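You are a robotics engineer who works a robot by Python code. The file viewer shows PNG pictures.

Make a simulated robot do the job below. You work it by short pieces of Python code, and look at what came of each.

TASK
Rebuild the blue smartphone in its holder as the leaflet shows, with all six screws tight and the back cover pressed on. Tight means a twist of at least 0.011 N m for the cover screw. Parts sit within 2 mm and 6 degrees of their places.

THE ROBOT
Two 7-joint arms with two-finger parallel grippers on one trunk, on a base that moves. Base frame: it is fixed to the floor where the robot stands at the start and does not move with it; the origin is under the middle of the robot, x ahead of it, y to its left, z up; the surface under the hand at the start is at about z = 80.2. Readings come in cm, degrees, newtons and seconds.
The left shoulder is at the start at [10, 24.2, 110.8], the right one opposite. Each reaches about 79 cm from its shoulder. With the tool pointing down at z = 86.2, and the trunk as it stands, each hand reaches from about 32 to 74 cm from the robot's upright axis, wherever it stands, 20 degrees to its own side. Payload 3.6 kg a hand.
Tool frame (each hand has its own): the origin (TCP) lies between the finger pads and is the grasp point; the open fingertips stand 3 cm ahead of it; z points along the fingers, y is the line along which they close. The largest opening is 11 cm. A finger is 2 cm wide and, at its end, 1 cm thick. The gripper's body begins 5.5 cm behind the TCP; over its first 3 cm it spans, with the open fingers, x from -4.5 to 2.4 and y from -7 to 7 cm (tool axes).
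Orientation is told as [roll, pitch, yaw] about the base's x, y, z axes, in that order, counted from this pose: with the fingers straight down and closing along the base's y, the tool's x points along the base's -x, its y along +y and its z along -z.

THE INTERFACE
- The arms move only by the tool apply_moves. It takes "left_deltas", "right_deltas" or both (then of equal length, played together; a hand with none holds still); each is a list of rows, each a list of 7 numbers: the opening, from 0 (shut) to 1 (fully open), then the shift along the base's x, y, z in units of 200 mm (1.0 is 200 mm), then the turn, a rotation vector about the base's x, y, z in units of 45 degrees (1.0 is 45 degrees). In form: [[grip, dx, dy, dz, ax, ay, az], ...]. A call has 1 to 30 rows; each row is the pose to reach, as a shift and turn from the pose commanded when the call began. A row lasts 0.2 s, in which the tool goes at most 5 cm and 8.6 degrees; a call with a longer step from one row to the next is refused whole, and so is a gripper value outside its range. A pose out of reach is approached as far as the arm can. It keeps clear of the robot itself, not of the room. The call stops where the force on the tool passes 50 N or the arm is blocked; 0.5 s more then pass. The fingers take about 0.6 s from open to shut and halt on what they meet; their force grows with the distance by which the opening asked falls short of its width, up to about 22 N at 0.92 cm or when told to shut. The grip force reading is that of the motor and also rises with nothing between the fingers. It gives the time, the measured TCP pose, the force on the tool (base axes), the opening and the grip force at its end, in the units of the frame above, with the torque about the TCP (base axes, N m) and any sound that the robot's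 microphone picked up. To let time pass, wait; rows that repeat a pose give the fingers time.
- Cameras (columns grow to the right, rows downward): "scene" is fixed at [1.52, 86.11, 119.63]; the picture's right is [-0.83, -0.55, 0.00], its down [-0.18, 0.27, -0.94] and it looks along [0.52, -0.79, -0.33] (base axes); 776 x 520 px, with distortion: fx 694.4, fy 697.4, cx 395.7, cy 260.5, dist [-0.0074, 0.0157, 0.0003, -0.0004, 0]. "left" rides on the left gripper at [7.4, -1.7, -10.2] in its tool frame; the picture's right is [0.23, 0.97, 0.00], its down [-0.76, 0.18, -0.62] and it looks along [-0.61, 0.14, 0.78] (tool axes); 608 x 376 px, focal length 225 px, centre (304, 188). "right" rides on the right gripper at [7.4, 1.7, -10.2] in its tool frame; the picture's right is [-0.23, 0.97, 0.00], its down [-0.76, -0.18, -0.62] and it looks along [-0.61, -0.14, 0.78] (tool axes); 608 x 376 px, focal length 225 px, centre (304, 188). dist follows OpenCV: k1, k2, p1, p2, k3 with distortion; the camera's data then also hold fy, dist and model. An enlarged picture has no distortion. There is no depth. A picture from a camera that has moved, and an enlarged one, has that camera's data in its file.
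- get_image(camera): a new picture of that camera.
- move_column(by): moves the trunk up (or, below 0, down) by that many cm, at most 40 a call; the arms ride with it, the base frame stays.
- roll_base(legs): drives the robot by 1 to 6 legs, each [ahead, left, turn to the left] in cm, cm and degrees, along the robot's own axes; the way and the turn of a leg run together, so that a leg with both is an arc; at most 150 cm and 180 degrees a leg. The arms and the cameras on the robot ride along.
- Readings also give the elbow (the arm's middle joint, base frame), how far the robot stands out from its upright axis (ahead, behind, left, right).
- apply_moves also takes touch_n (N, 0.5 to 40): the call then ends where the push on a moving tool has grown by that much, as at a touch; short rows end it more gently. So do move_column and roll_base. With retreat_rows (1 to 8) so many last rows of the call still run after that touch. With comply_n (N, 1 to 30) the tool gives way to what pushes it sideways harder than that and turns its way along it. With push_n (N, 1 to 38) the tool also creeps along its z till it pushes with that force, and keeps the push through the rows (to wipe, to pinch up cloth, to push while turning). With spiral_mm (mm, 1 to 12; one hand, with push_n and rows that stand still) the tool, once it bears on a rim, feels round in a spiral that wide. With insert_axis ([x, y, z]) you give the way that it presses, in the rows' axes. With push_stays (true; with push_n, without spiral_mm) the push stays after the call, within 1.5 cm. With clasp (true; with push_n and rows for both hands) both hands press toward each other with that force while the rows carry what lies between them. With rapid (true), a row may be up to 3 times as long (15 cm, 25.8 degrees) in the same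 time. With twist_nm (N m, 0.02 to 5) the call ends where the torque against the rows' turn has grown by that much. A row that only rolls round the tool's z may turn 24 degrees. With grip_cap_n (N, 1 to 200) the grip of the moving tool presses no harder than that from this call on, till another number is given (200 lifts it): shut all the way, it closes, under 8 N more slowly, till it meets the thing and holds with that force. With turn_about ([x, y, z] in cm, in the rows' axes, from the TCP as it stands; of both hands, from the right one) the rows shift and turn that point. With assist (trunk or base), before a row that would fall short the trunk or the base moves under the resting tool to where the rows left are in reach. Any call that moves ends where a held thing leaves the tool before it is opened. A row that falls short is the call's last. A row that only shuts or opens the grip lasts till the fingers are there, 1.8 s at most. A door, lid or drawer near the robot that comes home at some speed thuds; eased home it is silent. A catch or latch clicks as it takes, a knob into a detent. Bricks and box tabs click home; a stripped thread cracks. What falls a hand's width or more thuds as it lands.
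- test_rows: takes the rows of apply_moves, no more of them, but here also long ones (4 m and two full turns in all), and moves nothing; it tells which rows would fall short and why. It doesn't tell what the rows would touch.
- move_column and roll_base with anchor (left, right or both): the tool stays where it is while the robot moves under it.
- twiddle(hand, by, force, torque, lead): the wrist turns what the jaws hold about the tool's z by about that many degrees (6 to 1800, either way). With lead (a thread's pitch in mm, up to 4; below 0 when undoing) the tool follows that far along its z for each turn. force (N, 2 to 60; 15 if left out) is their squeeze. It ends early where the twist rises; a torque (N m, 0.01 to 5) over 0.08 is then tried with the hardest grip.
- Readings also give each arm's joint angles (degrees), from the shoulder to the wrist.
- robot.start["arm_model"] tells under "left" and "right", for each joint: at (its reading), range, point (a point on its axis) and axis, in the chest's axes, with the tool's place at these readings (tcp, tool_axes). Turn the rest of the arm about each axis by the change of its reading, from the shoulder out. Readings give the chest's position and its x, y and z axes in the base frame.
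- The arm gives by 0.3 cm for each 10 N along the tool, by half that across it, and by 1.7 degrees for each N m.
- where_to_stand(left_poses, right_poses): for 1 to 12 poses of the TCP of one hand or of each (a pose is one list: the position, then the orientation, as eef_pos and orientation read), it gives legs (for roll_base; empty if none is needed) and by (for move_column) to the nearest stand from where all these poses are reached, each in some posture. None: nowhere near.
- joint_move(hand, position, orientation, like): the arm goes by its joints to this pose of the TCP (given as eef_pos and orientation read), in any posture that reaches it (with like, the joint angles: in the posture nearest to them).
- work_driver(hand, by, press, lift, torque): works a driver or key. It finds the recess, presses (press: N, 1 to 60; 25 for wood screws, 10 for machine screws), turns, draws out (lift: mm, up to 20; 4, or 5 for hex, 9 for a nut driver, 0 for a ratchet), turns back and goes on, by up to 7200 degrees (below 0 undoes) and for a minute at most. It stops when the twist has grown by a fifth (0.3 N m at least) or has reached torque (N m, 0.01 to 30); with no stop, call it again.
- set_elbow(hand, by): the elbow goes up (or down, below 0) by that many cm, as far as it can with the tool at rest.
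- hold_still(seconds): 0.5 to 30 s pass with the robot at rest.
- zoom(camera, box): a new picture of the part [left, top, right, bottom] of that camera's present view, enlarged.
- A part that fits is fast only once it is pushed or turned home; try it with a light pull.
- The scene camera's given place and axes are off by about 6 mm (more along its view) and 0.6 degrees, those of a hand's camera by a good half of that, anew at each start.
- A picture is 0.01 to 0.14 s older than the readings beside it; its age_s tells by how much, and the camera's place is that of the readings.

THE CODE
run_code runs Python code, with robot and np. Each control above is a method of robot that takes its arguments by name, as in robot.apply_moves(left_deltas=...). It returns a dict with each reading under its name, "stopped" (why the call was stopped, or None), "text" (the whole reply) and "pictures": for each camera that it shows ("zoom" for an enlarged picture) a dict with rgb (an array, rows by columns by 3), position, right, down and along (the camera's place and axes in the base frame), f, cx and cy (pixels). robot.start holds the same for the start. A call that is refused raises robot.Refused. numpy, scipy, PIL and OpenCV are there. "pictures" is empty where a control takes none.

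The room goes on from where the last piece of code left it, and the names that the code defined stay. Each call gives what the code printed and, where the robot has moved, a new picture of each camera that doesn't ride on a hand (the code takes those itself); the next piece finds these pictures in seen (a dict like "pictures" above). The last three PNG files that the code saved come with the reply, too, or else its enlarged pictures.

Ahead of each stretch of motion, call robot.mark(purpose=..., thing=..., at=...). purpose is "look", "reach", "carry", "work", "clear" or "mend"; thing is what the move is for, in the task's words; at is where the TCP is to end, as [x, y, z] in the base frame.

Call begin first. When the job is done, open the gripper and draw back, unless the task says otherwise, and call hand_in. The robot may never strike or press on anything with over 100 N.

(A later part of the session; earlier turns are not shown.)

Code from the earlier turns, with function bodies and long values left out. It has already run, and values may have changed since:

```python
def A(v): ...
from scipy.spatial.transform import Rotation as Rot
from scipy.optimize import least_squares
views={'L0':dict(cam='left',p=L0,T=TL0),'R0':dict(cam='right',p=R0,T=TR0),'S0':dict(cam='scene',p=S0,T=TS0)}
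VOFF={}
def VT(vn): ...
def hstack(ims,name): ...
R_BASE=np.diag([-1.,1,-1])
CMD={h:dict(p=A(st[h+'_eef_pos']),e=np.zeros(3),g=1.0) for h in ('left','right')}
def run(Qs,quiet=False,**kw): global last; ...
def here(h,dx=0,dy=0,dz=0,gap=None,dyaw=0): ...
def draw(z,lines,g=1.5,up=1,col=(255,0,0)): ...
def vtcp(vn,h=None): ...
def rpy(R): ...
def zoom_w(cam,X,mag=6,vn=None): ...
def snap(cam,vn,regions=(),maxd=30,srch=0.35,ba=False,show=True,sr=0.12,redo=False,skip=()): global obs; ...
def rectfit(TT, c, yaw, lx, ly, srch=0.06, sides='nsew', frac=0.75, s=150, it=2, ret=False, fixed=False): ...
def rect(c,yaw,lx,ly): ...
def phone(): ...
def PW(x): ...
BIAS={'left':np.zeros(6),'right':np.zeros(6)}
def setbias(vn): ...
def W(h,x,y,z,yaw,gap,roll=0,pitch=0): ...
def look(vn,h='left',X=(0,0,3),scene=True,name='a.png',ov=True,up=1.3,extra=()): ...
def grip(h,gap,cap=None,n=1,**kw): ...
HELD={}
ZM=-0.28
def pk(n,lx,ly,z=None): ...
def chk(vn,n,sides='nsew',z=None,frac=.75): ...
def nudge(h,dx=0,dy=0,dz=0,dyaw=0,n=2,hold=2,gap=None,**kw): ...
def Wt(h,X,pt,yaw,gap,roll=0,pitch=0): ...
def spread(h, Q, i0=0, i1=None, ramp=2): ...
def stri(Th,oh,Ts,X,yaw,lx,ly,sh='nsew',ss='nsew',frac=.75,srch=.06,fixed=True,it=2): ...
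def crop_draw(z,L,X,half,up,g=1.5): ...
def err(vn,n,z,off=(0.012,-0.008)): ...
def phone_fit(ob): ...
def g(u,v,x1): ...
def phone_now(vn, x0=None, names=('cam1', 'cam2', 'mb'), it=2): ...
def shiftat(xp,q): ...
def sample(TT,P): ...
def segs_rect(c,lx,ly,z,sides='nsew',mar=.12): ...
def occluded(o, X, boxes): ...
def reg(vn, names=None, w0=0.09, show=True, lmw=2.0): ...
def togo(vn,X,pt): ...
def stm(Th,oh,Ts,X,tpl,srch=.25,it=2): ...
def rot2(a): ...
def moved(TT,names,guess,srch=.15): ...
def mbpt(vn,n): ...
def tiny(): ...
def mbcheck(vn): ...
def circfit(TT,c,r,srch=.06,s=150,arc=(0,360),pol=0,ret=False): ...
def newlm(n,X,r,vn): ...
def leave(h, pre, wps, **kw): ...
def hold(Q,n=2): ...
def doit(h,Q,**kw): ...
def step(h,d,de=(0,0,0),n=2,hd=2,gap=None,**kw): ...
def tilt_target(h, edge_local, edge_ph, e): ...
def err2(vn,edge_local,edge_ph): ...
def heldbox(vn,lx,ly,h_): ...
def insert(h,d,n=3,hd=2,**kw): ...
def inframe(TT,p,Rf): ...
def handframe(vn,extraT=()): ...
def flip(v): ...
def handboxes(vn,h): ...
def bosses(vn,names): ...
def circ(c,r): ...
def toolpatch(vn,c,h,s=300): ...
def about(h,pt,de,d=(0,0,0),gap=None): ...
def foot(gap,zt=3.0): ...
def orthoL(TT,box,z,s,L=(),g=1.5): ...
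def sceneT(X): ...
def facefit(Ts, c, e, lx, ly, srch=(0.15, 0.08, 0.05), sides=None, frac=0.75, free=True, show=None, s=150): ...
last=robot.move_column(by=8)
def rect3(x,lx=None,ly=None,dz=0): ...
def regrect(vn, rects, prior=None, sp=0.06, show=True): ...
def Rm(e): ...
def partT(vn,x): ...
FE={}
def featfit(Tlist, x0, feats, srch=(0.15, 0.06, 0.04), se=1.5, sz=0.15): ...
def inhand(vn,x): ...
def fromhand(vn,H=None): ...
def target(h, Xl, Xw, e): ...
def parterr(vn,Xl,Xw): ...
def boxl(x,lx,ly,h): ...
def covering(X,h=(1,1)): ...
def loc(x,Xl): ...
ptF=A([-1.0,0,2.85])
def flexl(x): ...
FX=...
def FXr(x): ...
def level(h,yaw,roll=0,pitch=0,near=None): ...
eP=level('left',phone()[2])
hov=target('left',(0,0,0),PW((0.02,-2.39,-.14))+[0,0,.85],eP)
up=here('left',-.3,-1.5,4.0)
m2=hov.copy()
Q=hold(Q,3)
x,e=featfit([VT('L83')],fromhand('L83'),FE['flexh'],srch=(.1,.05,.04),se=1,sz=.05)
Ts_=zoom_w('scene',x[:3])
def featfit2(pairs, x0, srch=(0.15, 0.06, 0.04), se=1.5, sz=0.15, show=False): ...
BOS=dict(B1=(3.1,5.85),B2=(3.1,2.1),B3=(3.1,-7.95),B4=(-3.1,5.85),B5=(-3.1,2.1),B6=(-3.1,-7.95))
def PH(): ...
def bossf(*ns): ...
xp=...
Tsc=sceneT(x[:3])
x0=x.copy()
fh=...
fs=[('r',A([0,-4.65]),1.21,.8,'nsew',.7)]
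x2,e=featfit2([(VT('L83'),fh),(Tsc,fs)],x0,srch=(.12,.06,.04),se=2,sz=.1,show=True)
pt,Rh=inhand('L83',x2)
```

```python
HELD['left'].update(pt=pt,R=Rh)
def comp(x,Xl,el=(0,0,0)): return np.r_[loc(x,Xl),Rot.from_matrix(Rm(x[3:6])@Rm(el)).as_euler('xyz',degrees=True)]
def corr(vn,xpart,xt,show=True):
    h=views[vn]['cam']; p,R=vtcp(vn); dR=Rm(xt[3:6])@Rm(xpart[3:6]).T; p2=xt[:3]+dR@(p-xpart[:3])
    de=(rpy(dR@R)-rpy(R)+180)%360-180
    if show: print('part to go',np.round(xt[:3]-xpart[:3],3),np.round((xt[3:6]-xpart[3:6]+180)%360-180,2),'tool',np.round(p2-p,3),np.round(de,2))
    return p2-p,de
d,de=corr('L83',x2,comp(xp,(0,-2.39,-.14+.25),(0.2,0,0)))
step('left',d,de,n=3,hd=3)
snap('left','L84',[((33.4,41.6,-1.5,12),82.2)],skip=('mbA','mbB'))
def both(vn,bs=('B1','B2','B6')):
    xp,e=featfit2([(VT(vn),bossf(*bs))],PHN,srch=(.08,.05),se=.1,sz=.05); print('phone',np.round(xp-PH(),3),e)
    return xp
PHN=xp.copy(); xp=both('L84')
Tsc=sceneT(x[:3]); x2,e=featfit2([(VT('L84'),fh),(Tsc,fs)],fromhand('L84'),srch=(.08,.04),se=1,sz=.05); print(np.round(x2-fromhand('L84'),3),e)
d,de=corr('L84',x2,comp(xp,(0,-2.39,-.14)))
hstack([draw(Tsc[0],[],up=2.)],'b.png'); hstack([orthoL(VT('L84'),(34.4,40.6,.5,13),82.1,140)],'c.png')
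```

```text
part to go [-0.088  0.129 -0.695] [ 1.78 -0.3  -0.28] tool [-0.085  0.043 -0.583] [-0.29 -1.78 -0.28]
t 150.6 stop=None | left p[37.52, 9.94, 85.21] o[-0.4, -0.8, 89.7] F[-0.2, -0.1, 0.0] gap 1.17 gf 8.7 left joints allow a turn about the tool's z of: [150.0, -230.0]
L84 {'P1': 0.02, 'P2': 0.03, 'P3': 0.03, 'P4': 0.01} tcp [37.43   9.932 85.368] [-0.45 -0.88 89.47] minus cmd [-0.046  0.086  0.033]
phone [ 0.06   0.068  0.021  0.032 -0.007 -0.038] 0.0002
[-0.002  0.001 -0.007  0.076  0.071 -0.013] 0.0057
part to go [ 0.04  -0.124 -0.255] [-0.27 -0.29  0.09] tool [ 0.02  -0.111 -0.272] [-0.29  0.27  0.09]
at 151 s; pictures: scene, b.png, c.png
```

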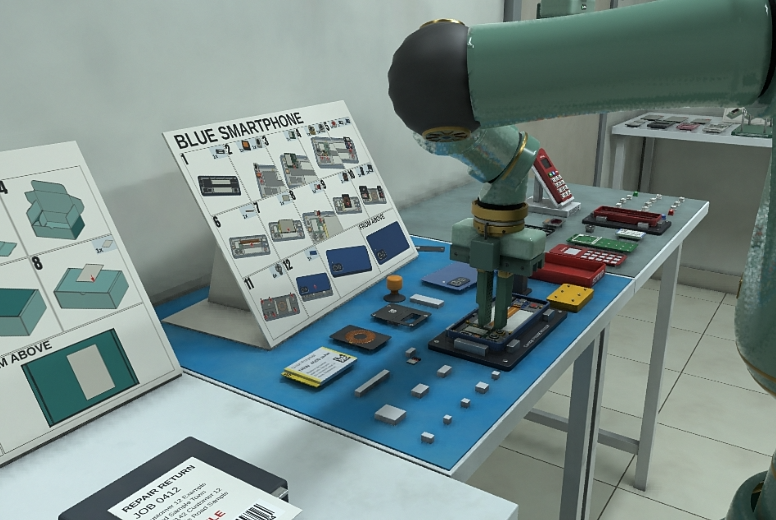

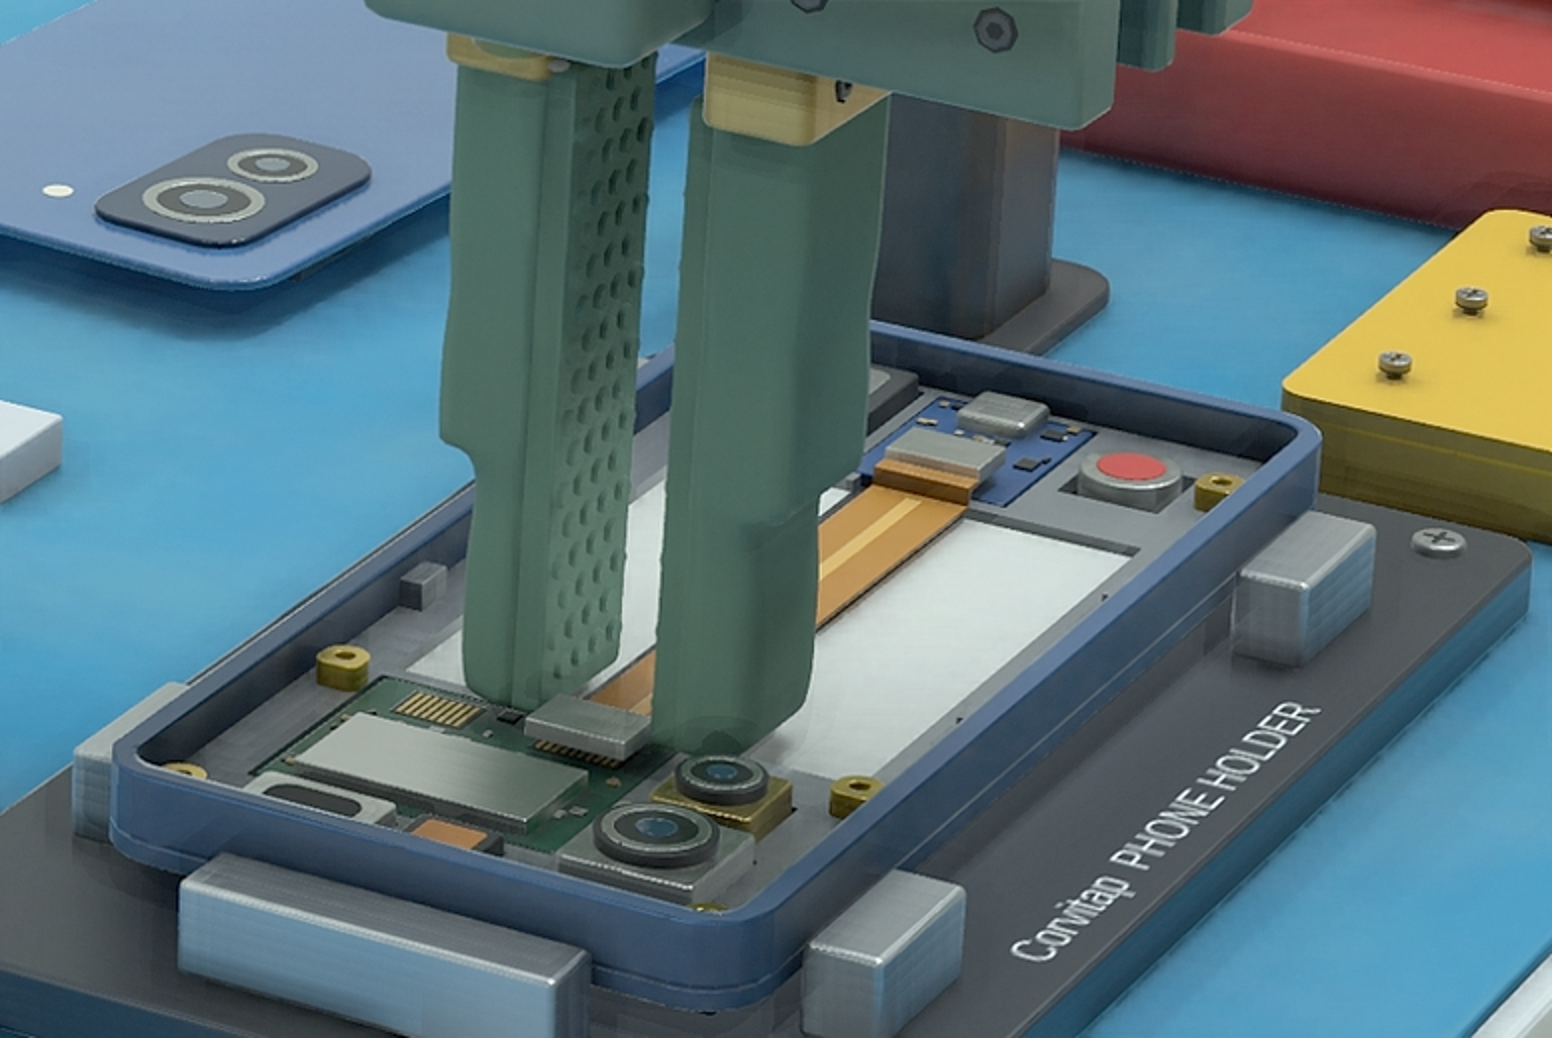

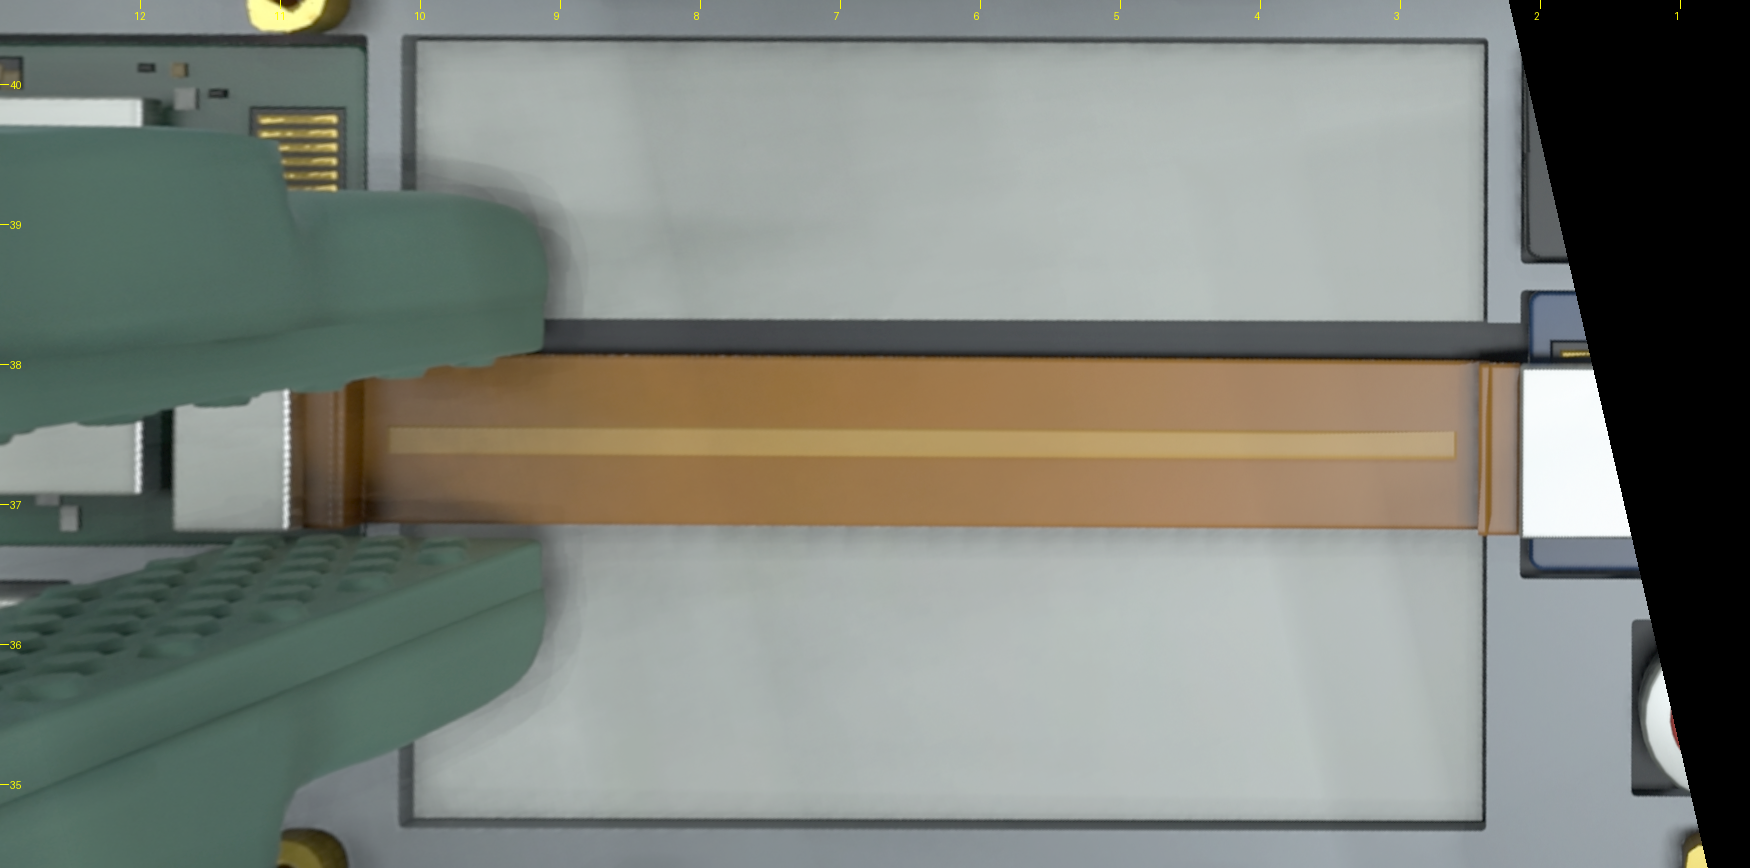

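```python
for v,bs in (('L0',('B1','B2','B3','B4','B5','B6')),('L69',('B3','B4','B5','B6')),('L47',('B2','B3','B5','B6')),('L44',('B2','B3','B5','B6'))):
    xq,e=featfit2([(VT(v),bossf(*bs))],PH()+([.05,.03,0,0,0,0] if v=='L69' else 0),srch=(.09,.05),se=.1,sz=.05); T_=partT(v,xq)
    print(v,np.round(xq-PH(),3),e)
    for nm,c_,lx,ly,sd in (('chan',(0.1,-4.5,-.45),1.4,3,'ns'),('bay',(0,-4,ZM),5.6,3,'ns'),('mbB',(0.05,2.25,-.33),1.08,.68,'nsew'),('mbA',(1.9,2.25,-.33),1.08,.68,'nsew'),('cb',(0.1,-7.03,-.33),1.08,.68,'nsew')):
        try: y,e=rectfit(T_,c_,0,lx,ly,srch=.1,sides=sd); print('  ',nm,np.round(y,3),round(e,4))
        except Exception as ex: pass
hstack([orthoL(partT('L0',PH()),(-4,4,-10,7),-.35,100)],'c.png')
```

```text
L0 [ 0.03   0.041 -0.014  0.012 -0.054  0.028] 0.0042
   chan [ 0.118 -4.5    0.024  1.379  3.   ] 0.0002
   bay [-0.016 -4.     0.011  5.572  3.   ] 0.0005
   mbB [ 0.056  2.24  -9.198  1.185  0.711] 0.0072
   mbA [1.9   2.237 2.423 1.128 0.776] 0.0052
   cb [ 0.129 -7.037  0.837  1.115  0.71 ] 0.0111
L69 [ 0.078  0.055  0.029  0.007  0.006 -0.024] 0.0021
   chan [ 0.109 -4.5    0.016  1.388  3.   ] 0.0001
   bay [-0.027 -4.     0.137  5.557  3.   ] 0.0026
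   mbB [ 0.054  2.274 -3.775  1.07   0.754] 0.0064
   mbA [1.915 2.241 3.143 1.223 0.707] 0.0045
   cb [ 0.042 -7.039  0.082  1.05   0.633] 0.0008
L47 [ 0.007  0.022 -0.012 -0.002 -0.002 -0.033] 0.0002
   chan [ 0.1 -4.5  0.   1.4  3. ] nan
   bay [ 0.  -4.   0.   5.6  3. ] nan
   mbB [0.063 2.307 0.548 0.932 0.676] 0.0019
   mbA [ 1.938  2.282 -0.417  1.062  0.638] 0.0006
   cb [ 0.1  -7.03  0.    1.08  0.68] nan
L44 [-0.004 -0.007 -0.001 -0.    -0.     0.248] 0.0
   chan [ 0.1 -4.5  0.   1.4  3. ] nan
   bay [ 0.  -4.   0.   5.6  3. ] nan
   mbB [0.037 2.273 0.21  0.925 0.569] 0.0021
   mbA [ 1.969  2.298 -0.313  1.088  0.632] 0.0004
   cb [ 0.1  -7.03  0.    1.08  0.68] nan
at 151 s; pictures: c.png
```

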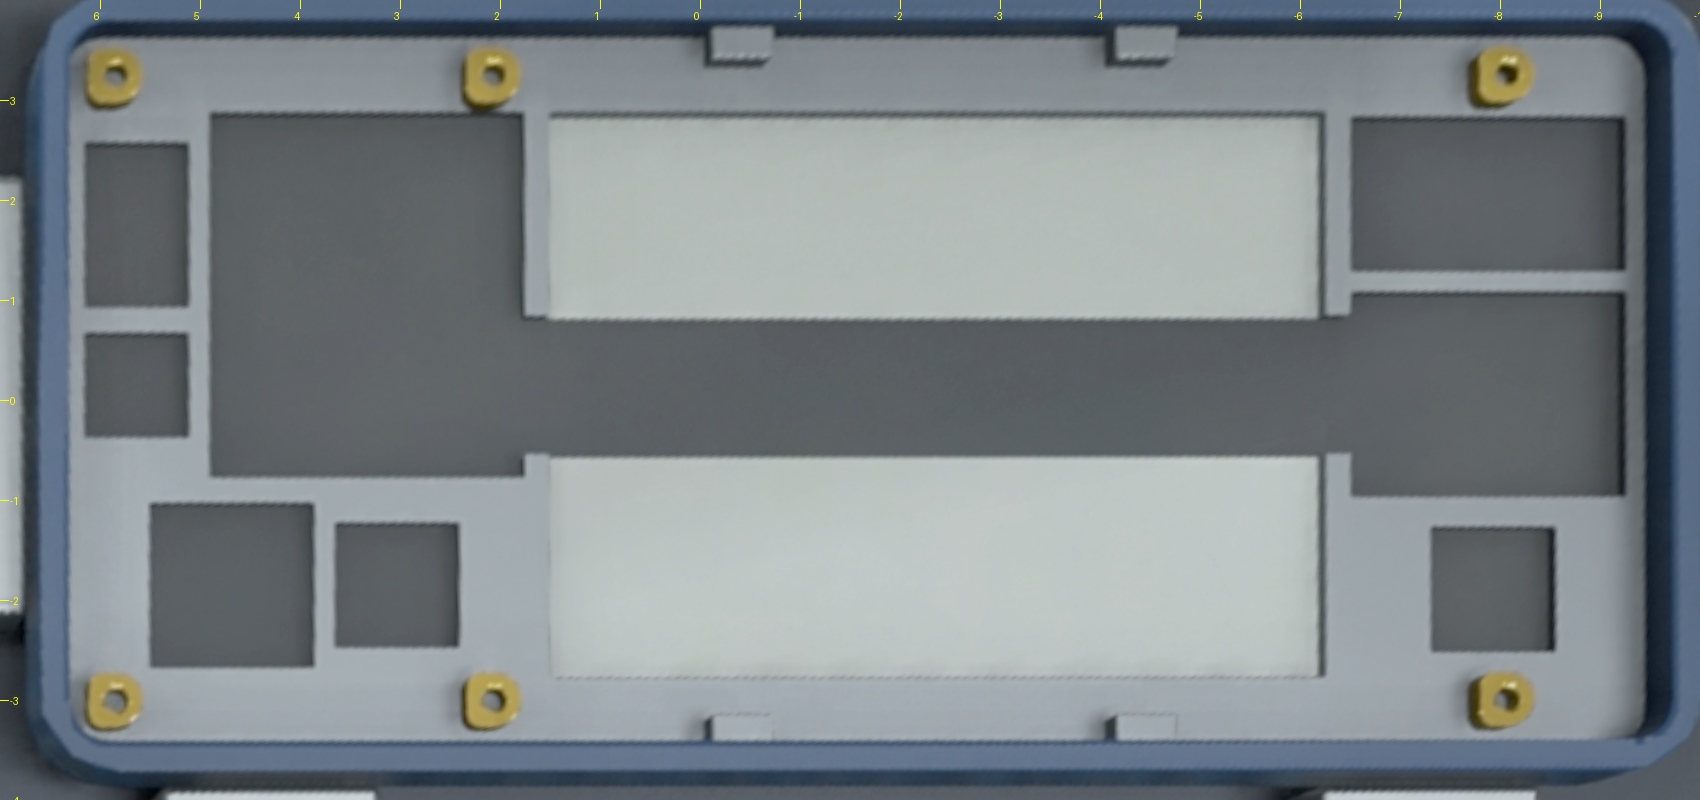

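```python
TF=(0.09,-2.395,-.14)
d,de=corr('L84',x2,comp(xp,TF,(0.1,0,0)))
a=here('left'); b=a.copy(); b[:3]+=d+[0,0.02,.04]; b[3:6]+=de; m=b.copy(); m[2]=a[2]-.03
run({'left':A([m,m,(m+b)/2,b,b,b])}); print(last.get('left_mean force'))
snap('left','L85',[((33.4,41.6,-1.5,12),82.2)],skip=('mbA','mbB'))
xp=both('L85')
Tsc=sceneT(x[:3]); x2,e=featfit2([(VT('L85'),fh),(Tsc,fs)],fromhand('L85'),srch=(.08,.04),se=1,sz=.05); print(np.round(x2-fromhand('L85'),3),e)
d,de=corr('L85',x2,comp(xp,TF))
hstack([draw(Tsc[0],[],up=2.)],'b.png'); hstack([orthoL(VT('L85'),(34.4,40.6,.5,13),82.1,140)],'c.png')
```

```text
part to go [ 0.13  -0.13  -0.255] [-0.17 -0.29  0.09] tool [ 0.11  -0.121 -0.265] [-0.29  0.17  0.09]
t 151.9 stop=None | left p[37.51, 9.88, 85.05] o[-0.7, -0.5, 89.6] F[0.0, 0.1, 1.0] gap 1.17 gf 8.3 left joints allow a turn about the tool's z of: [150.0, -230.0]
[0.41, -0.69, 0.26]
L85 {'P1': 0.03, 'P2': 0.03, 'P3': 0.02, 'P4': 0.02} tcp [37.479  9.831 85.164] [-0.79 -0.36 89.49] minus cmd [-0.106  0.086  0.054]
phone [ 0.069  0.082 -0.011  0.002 -0.001  0.051] 0.0001
[-0.002  0.002  0.018 -0.325  0.199  0.021] 0.0047
part to go [ 0.075  0.01  -0.139] [ 0.63 -0.07  0.12] tool [ 0.064 -0.02  -0.1  ] [-0.07 -0.63  0.12]
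at 152 s; pictures: scene, b.png, c.png
```

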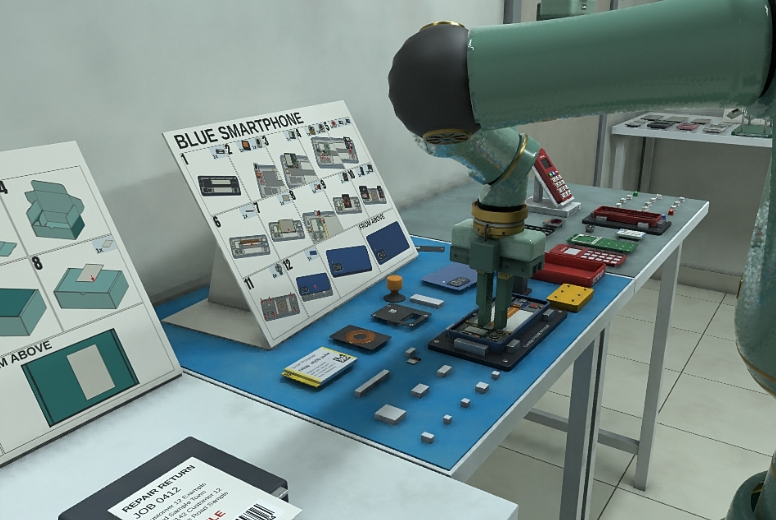

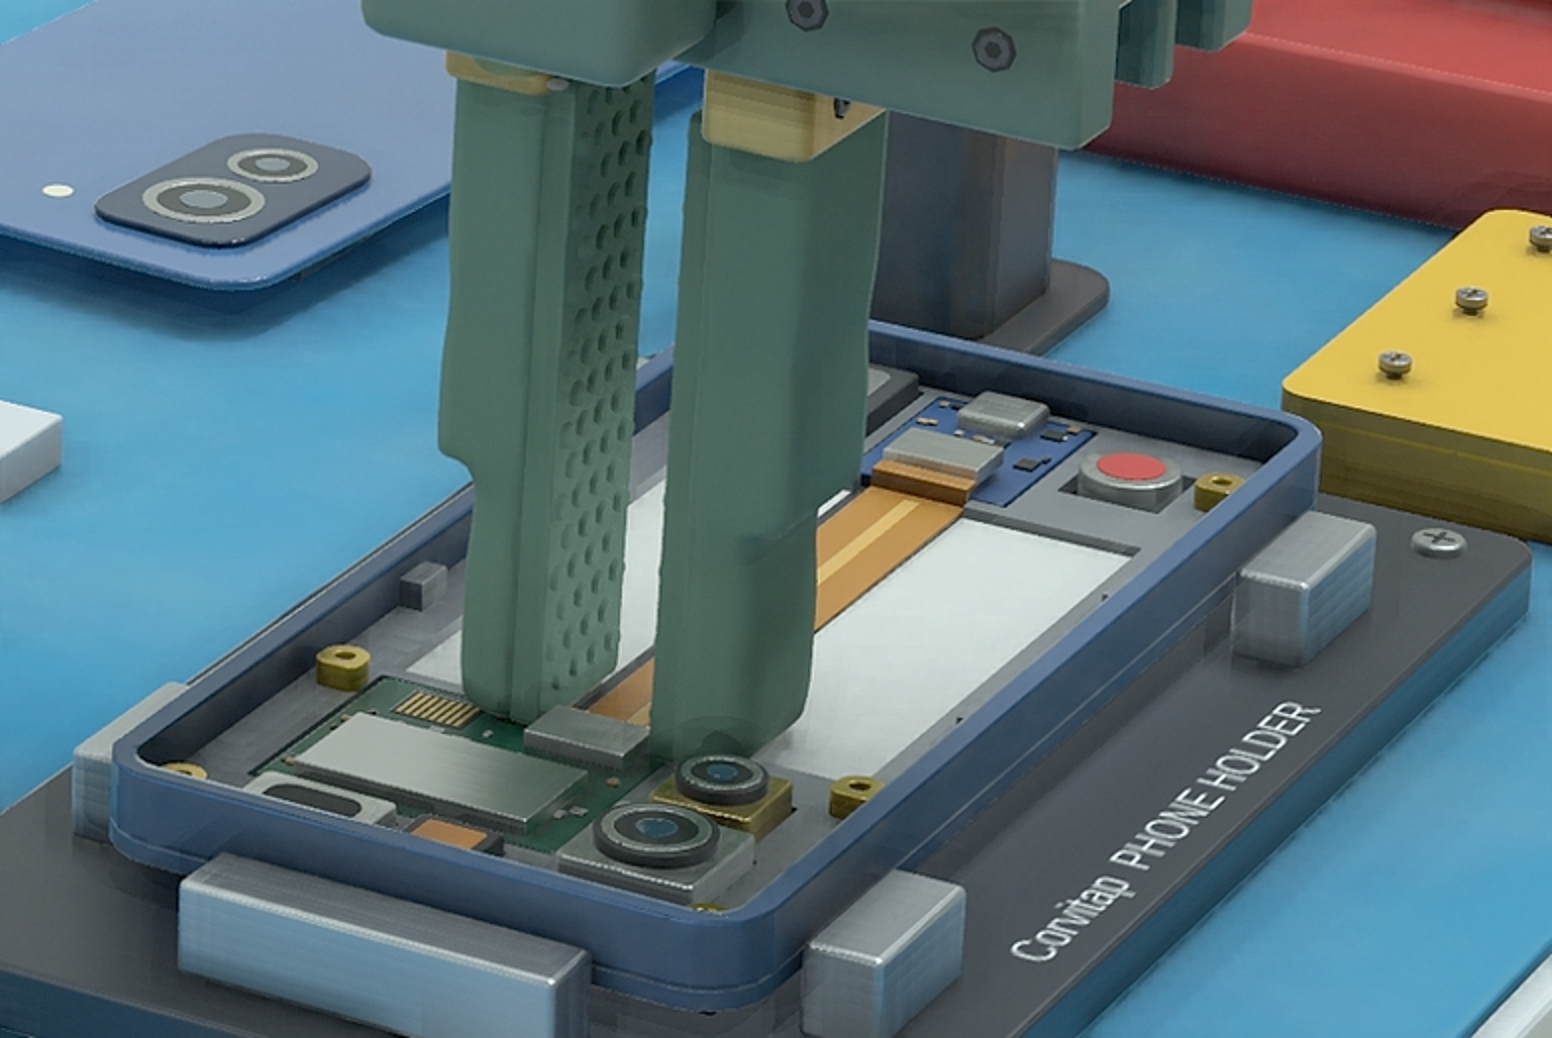

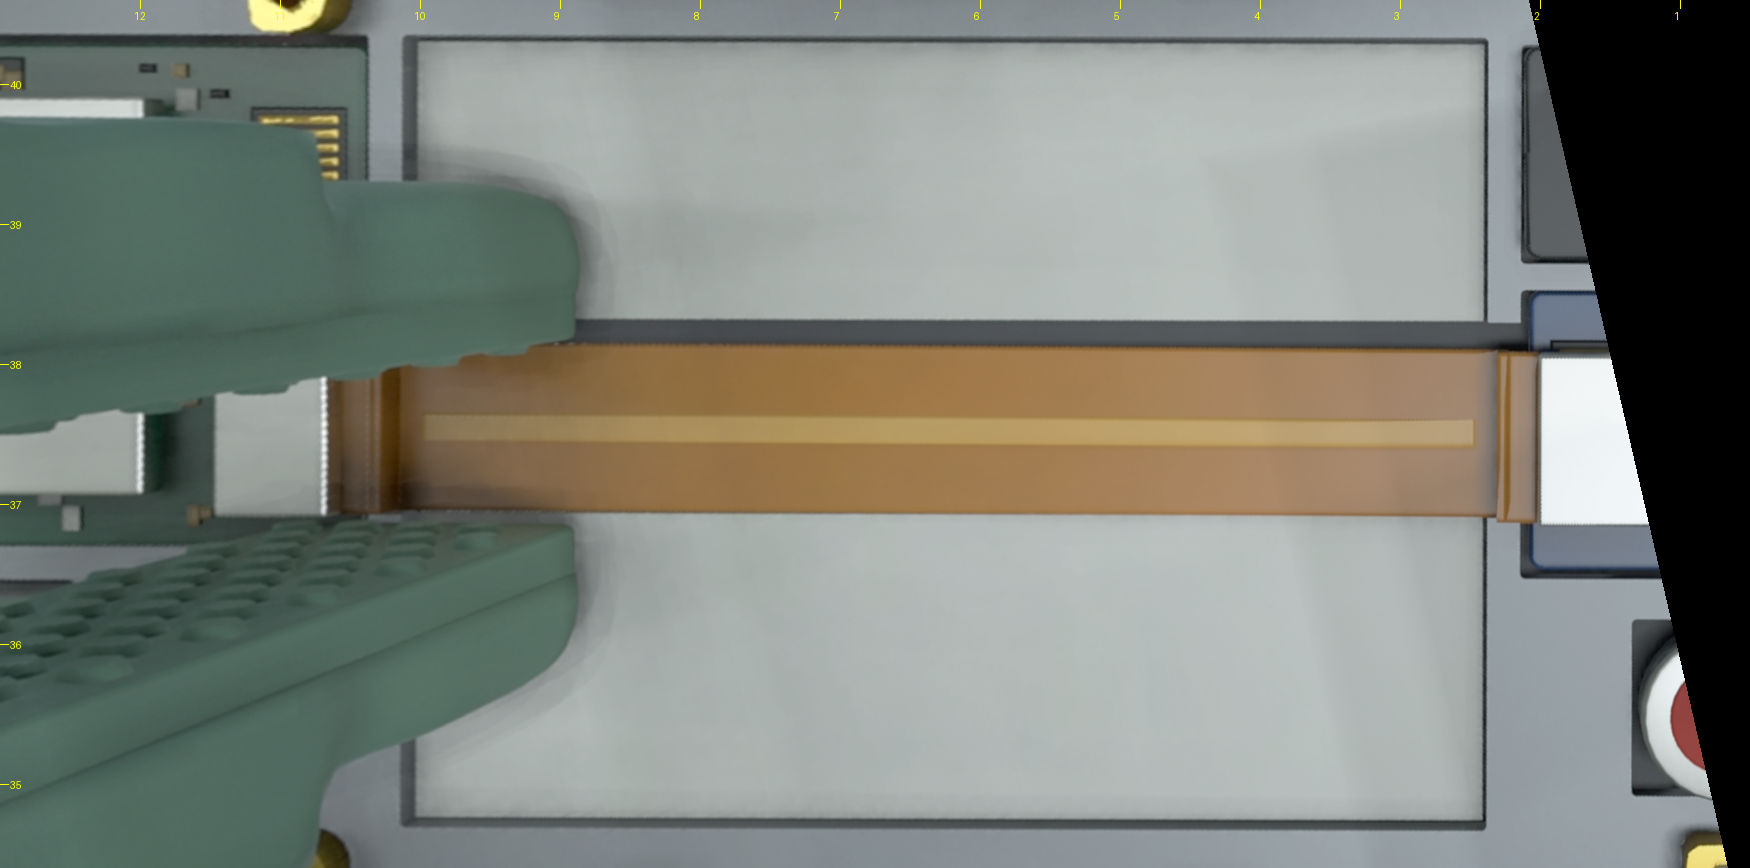

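```python
a=here('left'); b=a.copy(); b[:3]+=[.075,-.02,-.05]; b[3:6]+=[0,-.55,.15]; m=a.copy(); m[0]=b[0]; m[5]=b[5]
run({'left':A([m,m,b,b,b,b])}); print(last.get('left_mean force'))
snap('left','L86',[((33.4,41.6,-1.5,12),82.2)],skip=('mbA','mbB'))
xp=both('L86')
Tsc=sceneT(x[:3]); x2,e=featfit2([(VT('L86'),fh),(Tsc,fs)],fromhand('L86'),srch=(.08,.04),se=1,sz=.05); print(np.round(x2-fromhand('L86'),3),e)
d,de=corr('L86',x2,comp(xp,TF))
hstack([draw(Tsc[0],[],up=2.)],'b.png'); hstack([orthoL(VT('L86'),(35.4,39.6,.5,13),82.1,140)],'c.png')
```

```text
t 153.2 stop=None | left p[37.54, 9.83, 85.04] o[-0.6, -1.1, 89.5] F[-0.6, 0.3, 0.8] gap 1.17 gf 8.5 left joints allow a turn about the tool's z of: [150.0, -230.0]
[-1.21, 0.38, 1.15]
L86 {'P1': 0.03, 'P2': 0.03, 'P3': 0.04, 'P4': 0.02} tcp [37.509  9.816 85.133] [-0.76 -1.15 89.49] minus cmd [-0.152  0.091  0.073]
phone [ 0.08   0.093 -0.035  0.07  -0.009  0.021] 0.0013
[-0.01   0.004 -0.005 -0.079  0.142 -0.063] 0.0046
part to go [ 0.064 -0.004 -0.062] [-0.34 -0.05  0.18] tool [ 0.051  0.013 -0.083] [-0.05  0.34  0.18]
at 153 s; pictures: scene, b.png, c.png
```

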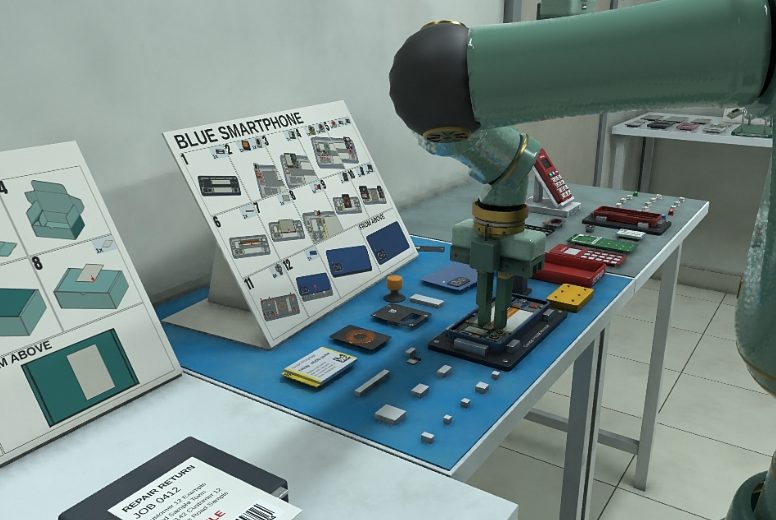

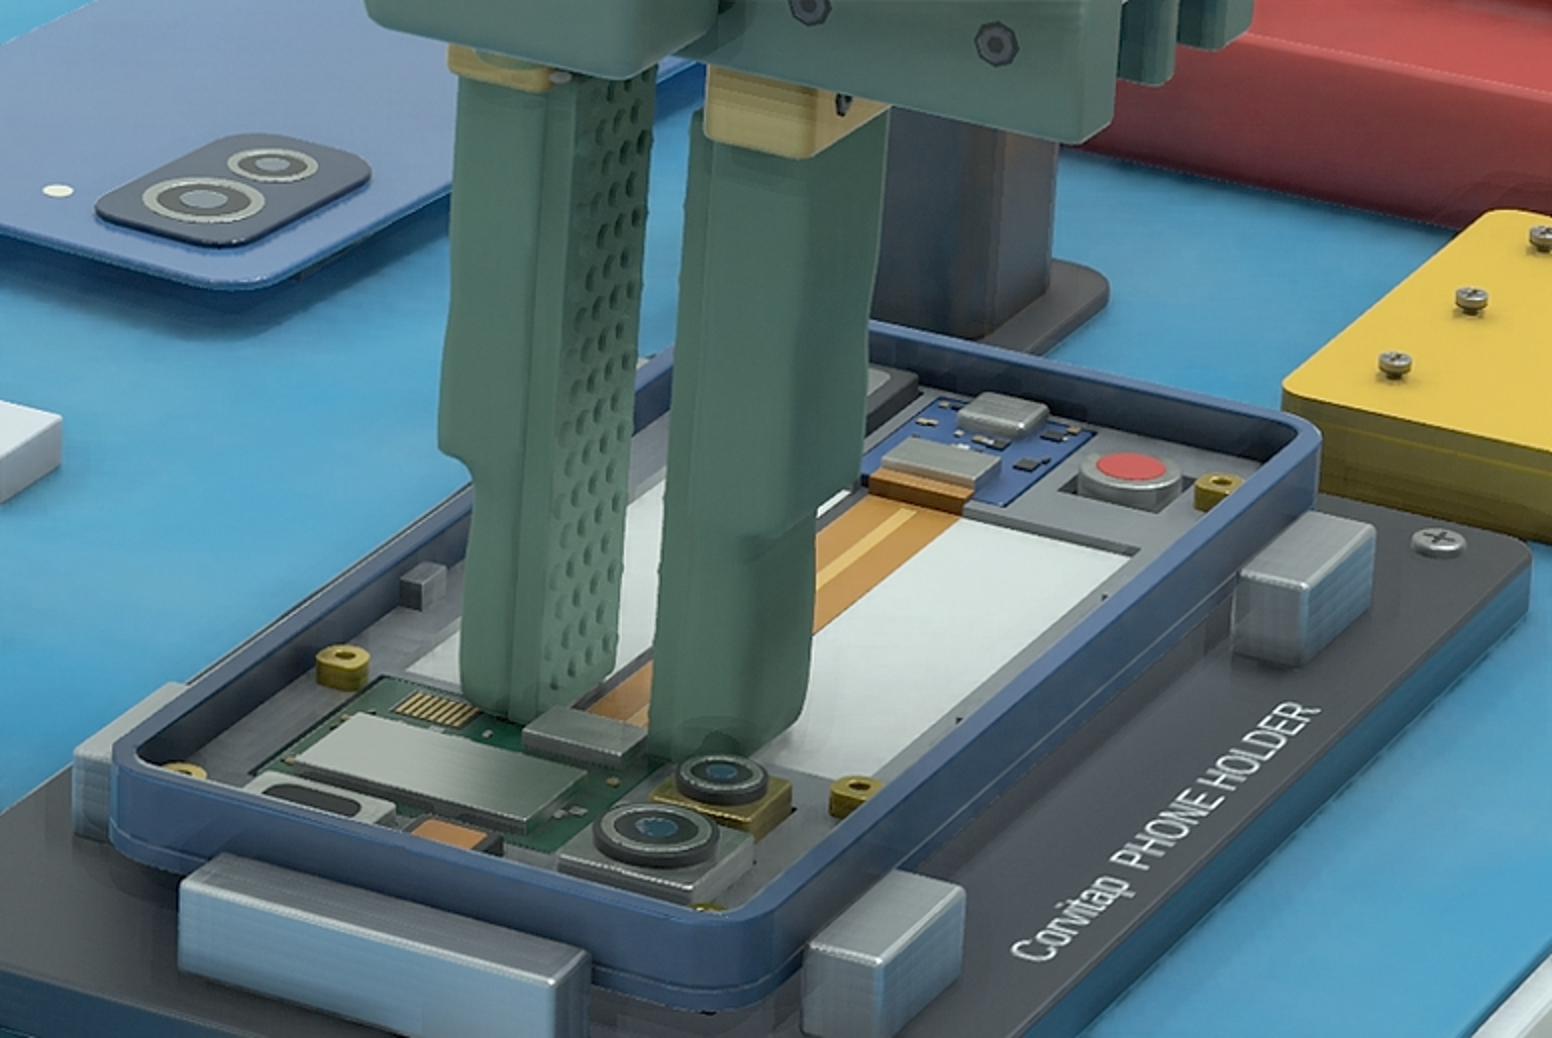

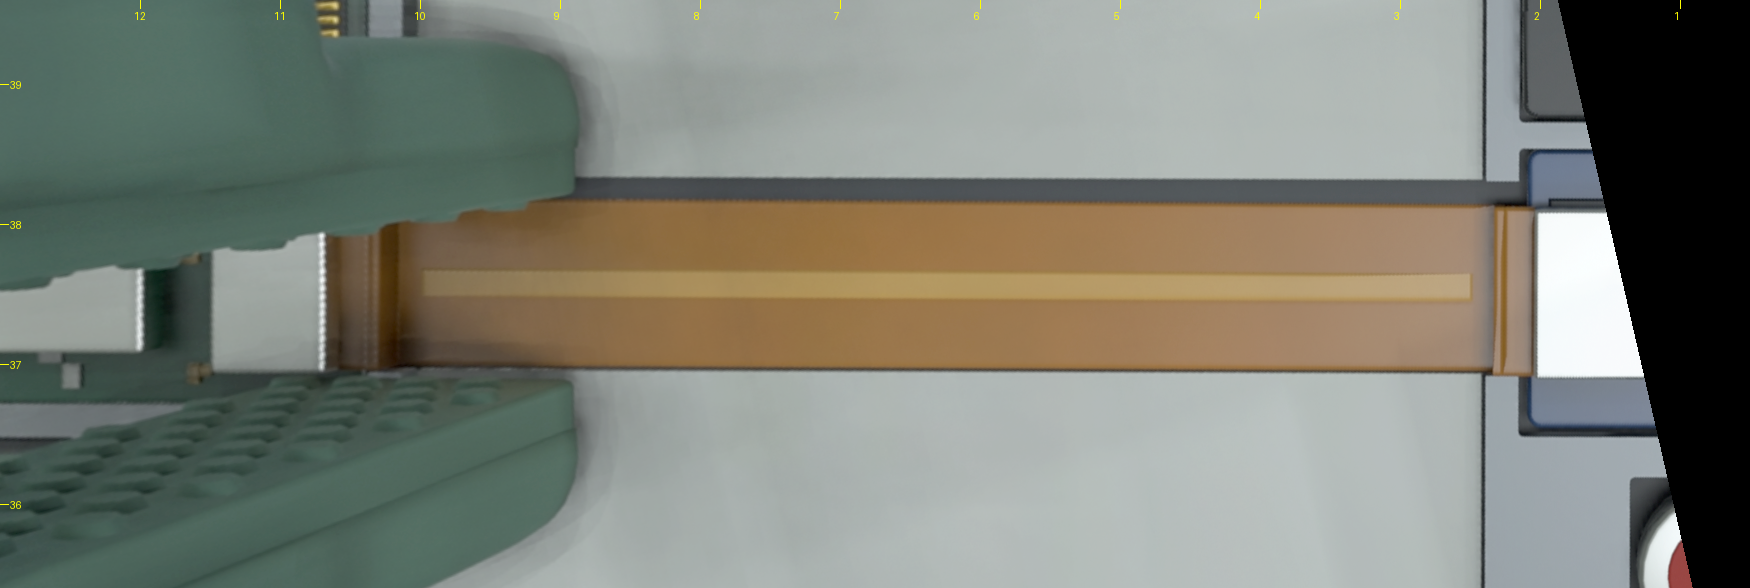

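```python
robot.mark(purpose='clear',thing='flex cable',at=(CMD['left']['p']+[0,.3,.8]).tolist())
run({'left':A([here('left',-.03,0,.03,gap=1.6)]*2)},grip_cap_n=200)
setbias('L86'); BIAS['left'][:3]=[.11,-.08,-.04]; HELD.pop('left')
PHN=xp.copy(); PHN[2:5]=[82.406,0,0]
def PN(X): return loc(PHN,X)
w=W('left',*PN((.05,1.5,3.0+.45)),89.8,1.6)
w2=w.copy(); w2[6]=0
a=here('left',0,0,.45)
run({'left':A([a,w,w2,w2,w2])})
snap('left','L87',[((33.4,41.6,-1.5,12),82.2)],skip=('mbA','mbB')); xp=both('L87')
Tsc=sceneT(x[:3]); x2,e=featfit2([(VT('L87'),[('r',A([0,-.007,-.32]),.185,7.533,'e',.7),('r',A([0,-1.5,-.32]),.185,4,'ns',.7),fh[2],fh[3]]),(Tsc,fs+[('r',A([0,4.65]),1.21,.8,'w',.7)])],comp(xp,TF),srch=(.1,.04),se=1,sz=.1)
corr('L87',x2,comp(xp,TF))
hstack([draw(Tsc[0],[],up=2.)],'b.png')
```

```text
t 154.0 stop=None | left p[37.66, 9.82, 85.11] o[-0.6, -1.1, 89.5] F[0.1, -0.7, 1.2] gap 1.59 gf 0.1 left joints allow a turn about the tool's z of: [150.0, -230.0]
t 155.7 stop=None | left p[37.68, 10.23, 85.79] o[0.0, -0.1, 89.9] F[0.2, 0.2, -0.2] gap 0.0 gf 17.5 left joints allow a turn about the tool's z of: [150.0, -230.0]
L87 {'P1': 0.02, 'P2': 0.03, 'P3': 0.03, 'P4': 0.01} tcp [37.585 10.192 85.915] [-2.000e-02 -1.500e-01  8.995e+01] minus cmd [-0.104  0.106  0.099]
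phone [ 0.056  0.06   0.009  0.009 -0.002  0.059] 0.0002
part to go [ 0.051 -0.024 -0.059] [-0.   -0.36  0.14] tool [ 0.019 -0.023 -0.059] [-0.36  0.01  0.14]
at 156 s; pictures: scene, b.png
```

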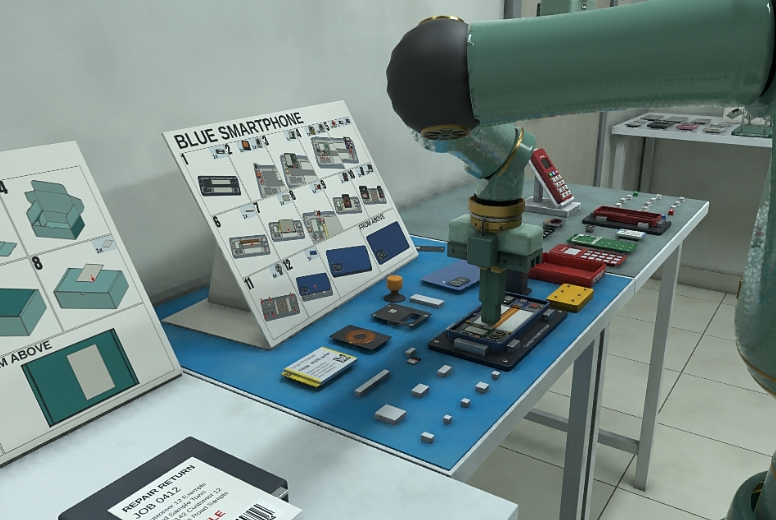

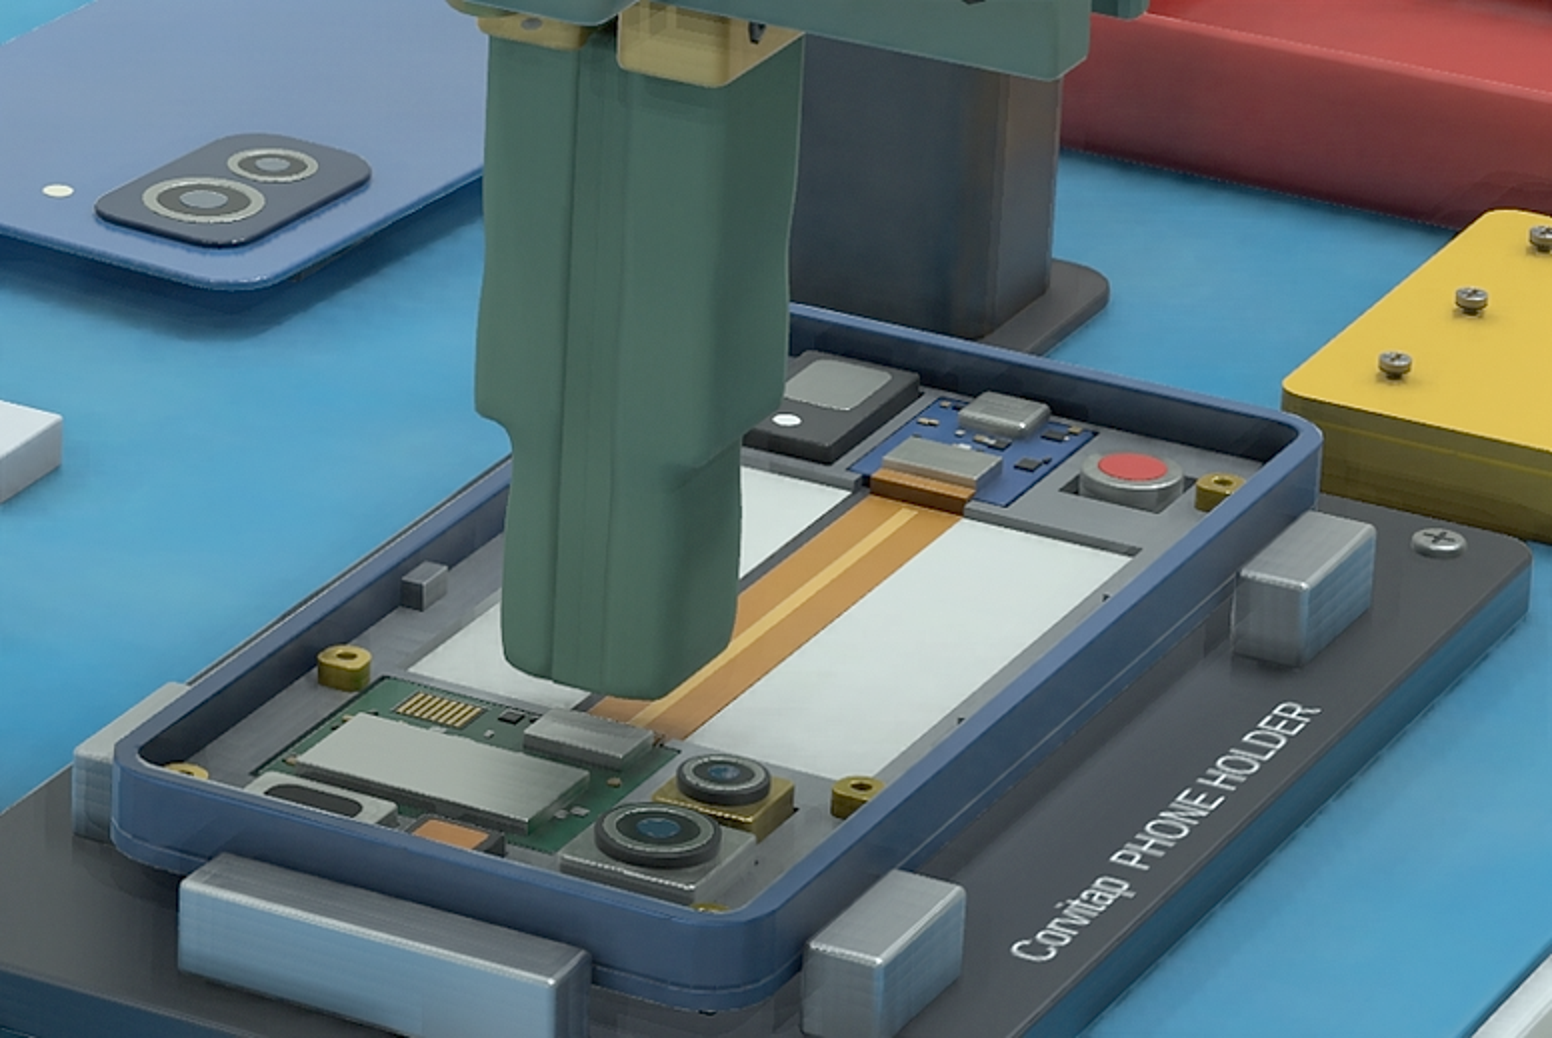

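```python
robot.mark(purpose='work',thing='flex cable connector on the main board',at=(CMD['left']['p']+[0,0,-.6]).tolist())
Q=A([here('left',0,0,z) for z in (-.3,-.5,-.65,-.8,-.85,-.85,-.85)])
run({'left':Q}); print(last.get('left_mean force'))
Tsc=sceneT(x[:3]); hstack([draw(Tsc[0],[],up=2.)],'b.png')
```

```text
t 157.2 stop=None | left p[37.83, 10.09, 85.26] o[-0.2, -0.2, 90.1] F[0.6, 1.0, 6.7] gap 0.0 gf 17.1 left joints allow a turn about the tool's z of: [150.0, -230.0] heard: snap
[0.9, 0.92, 6.56]
at 157 s; pictures: scene, b.png
```

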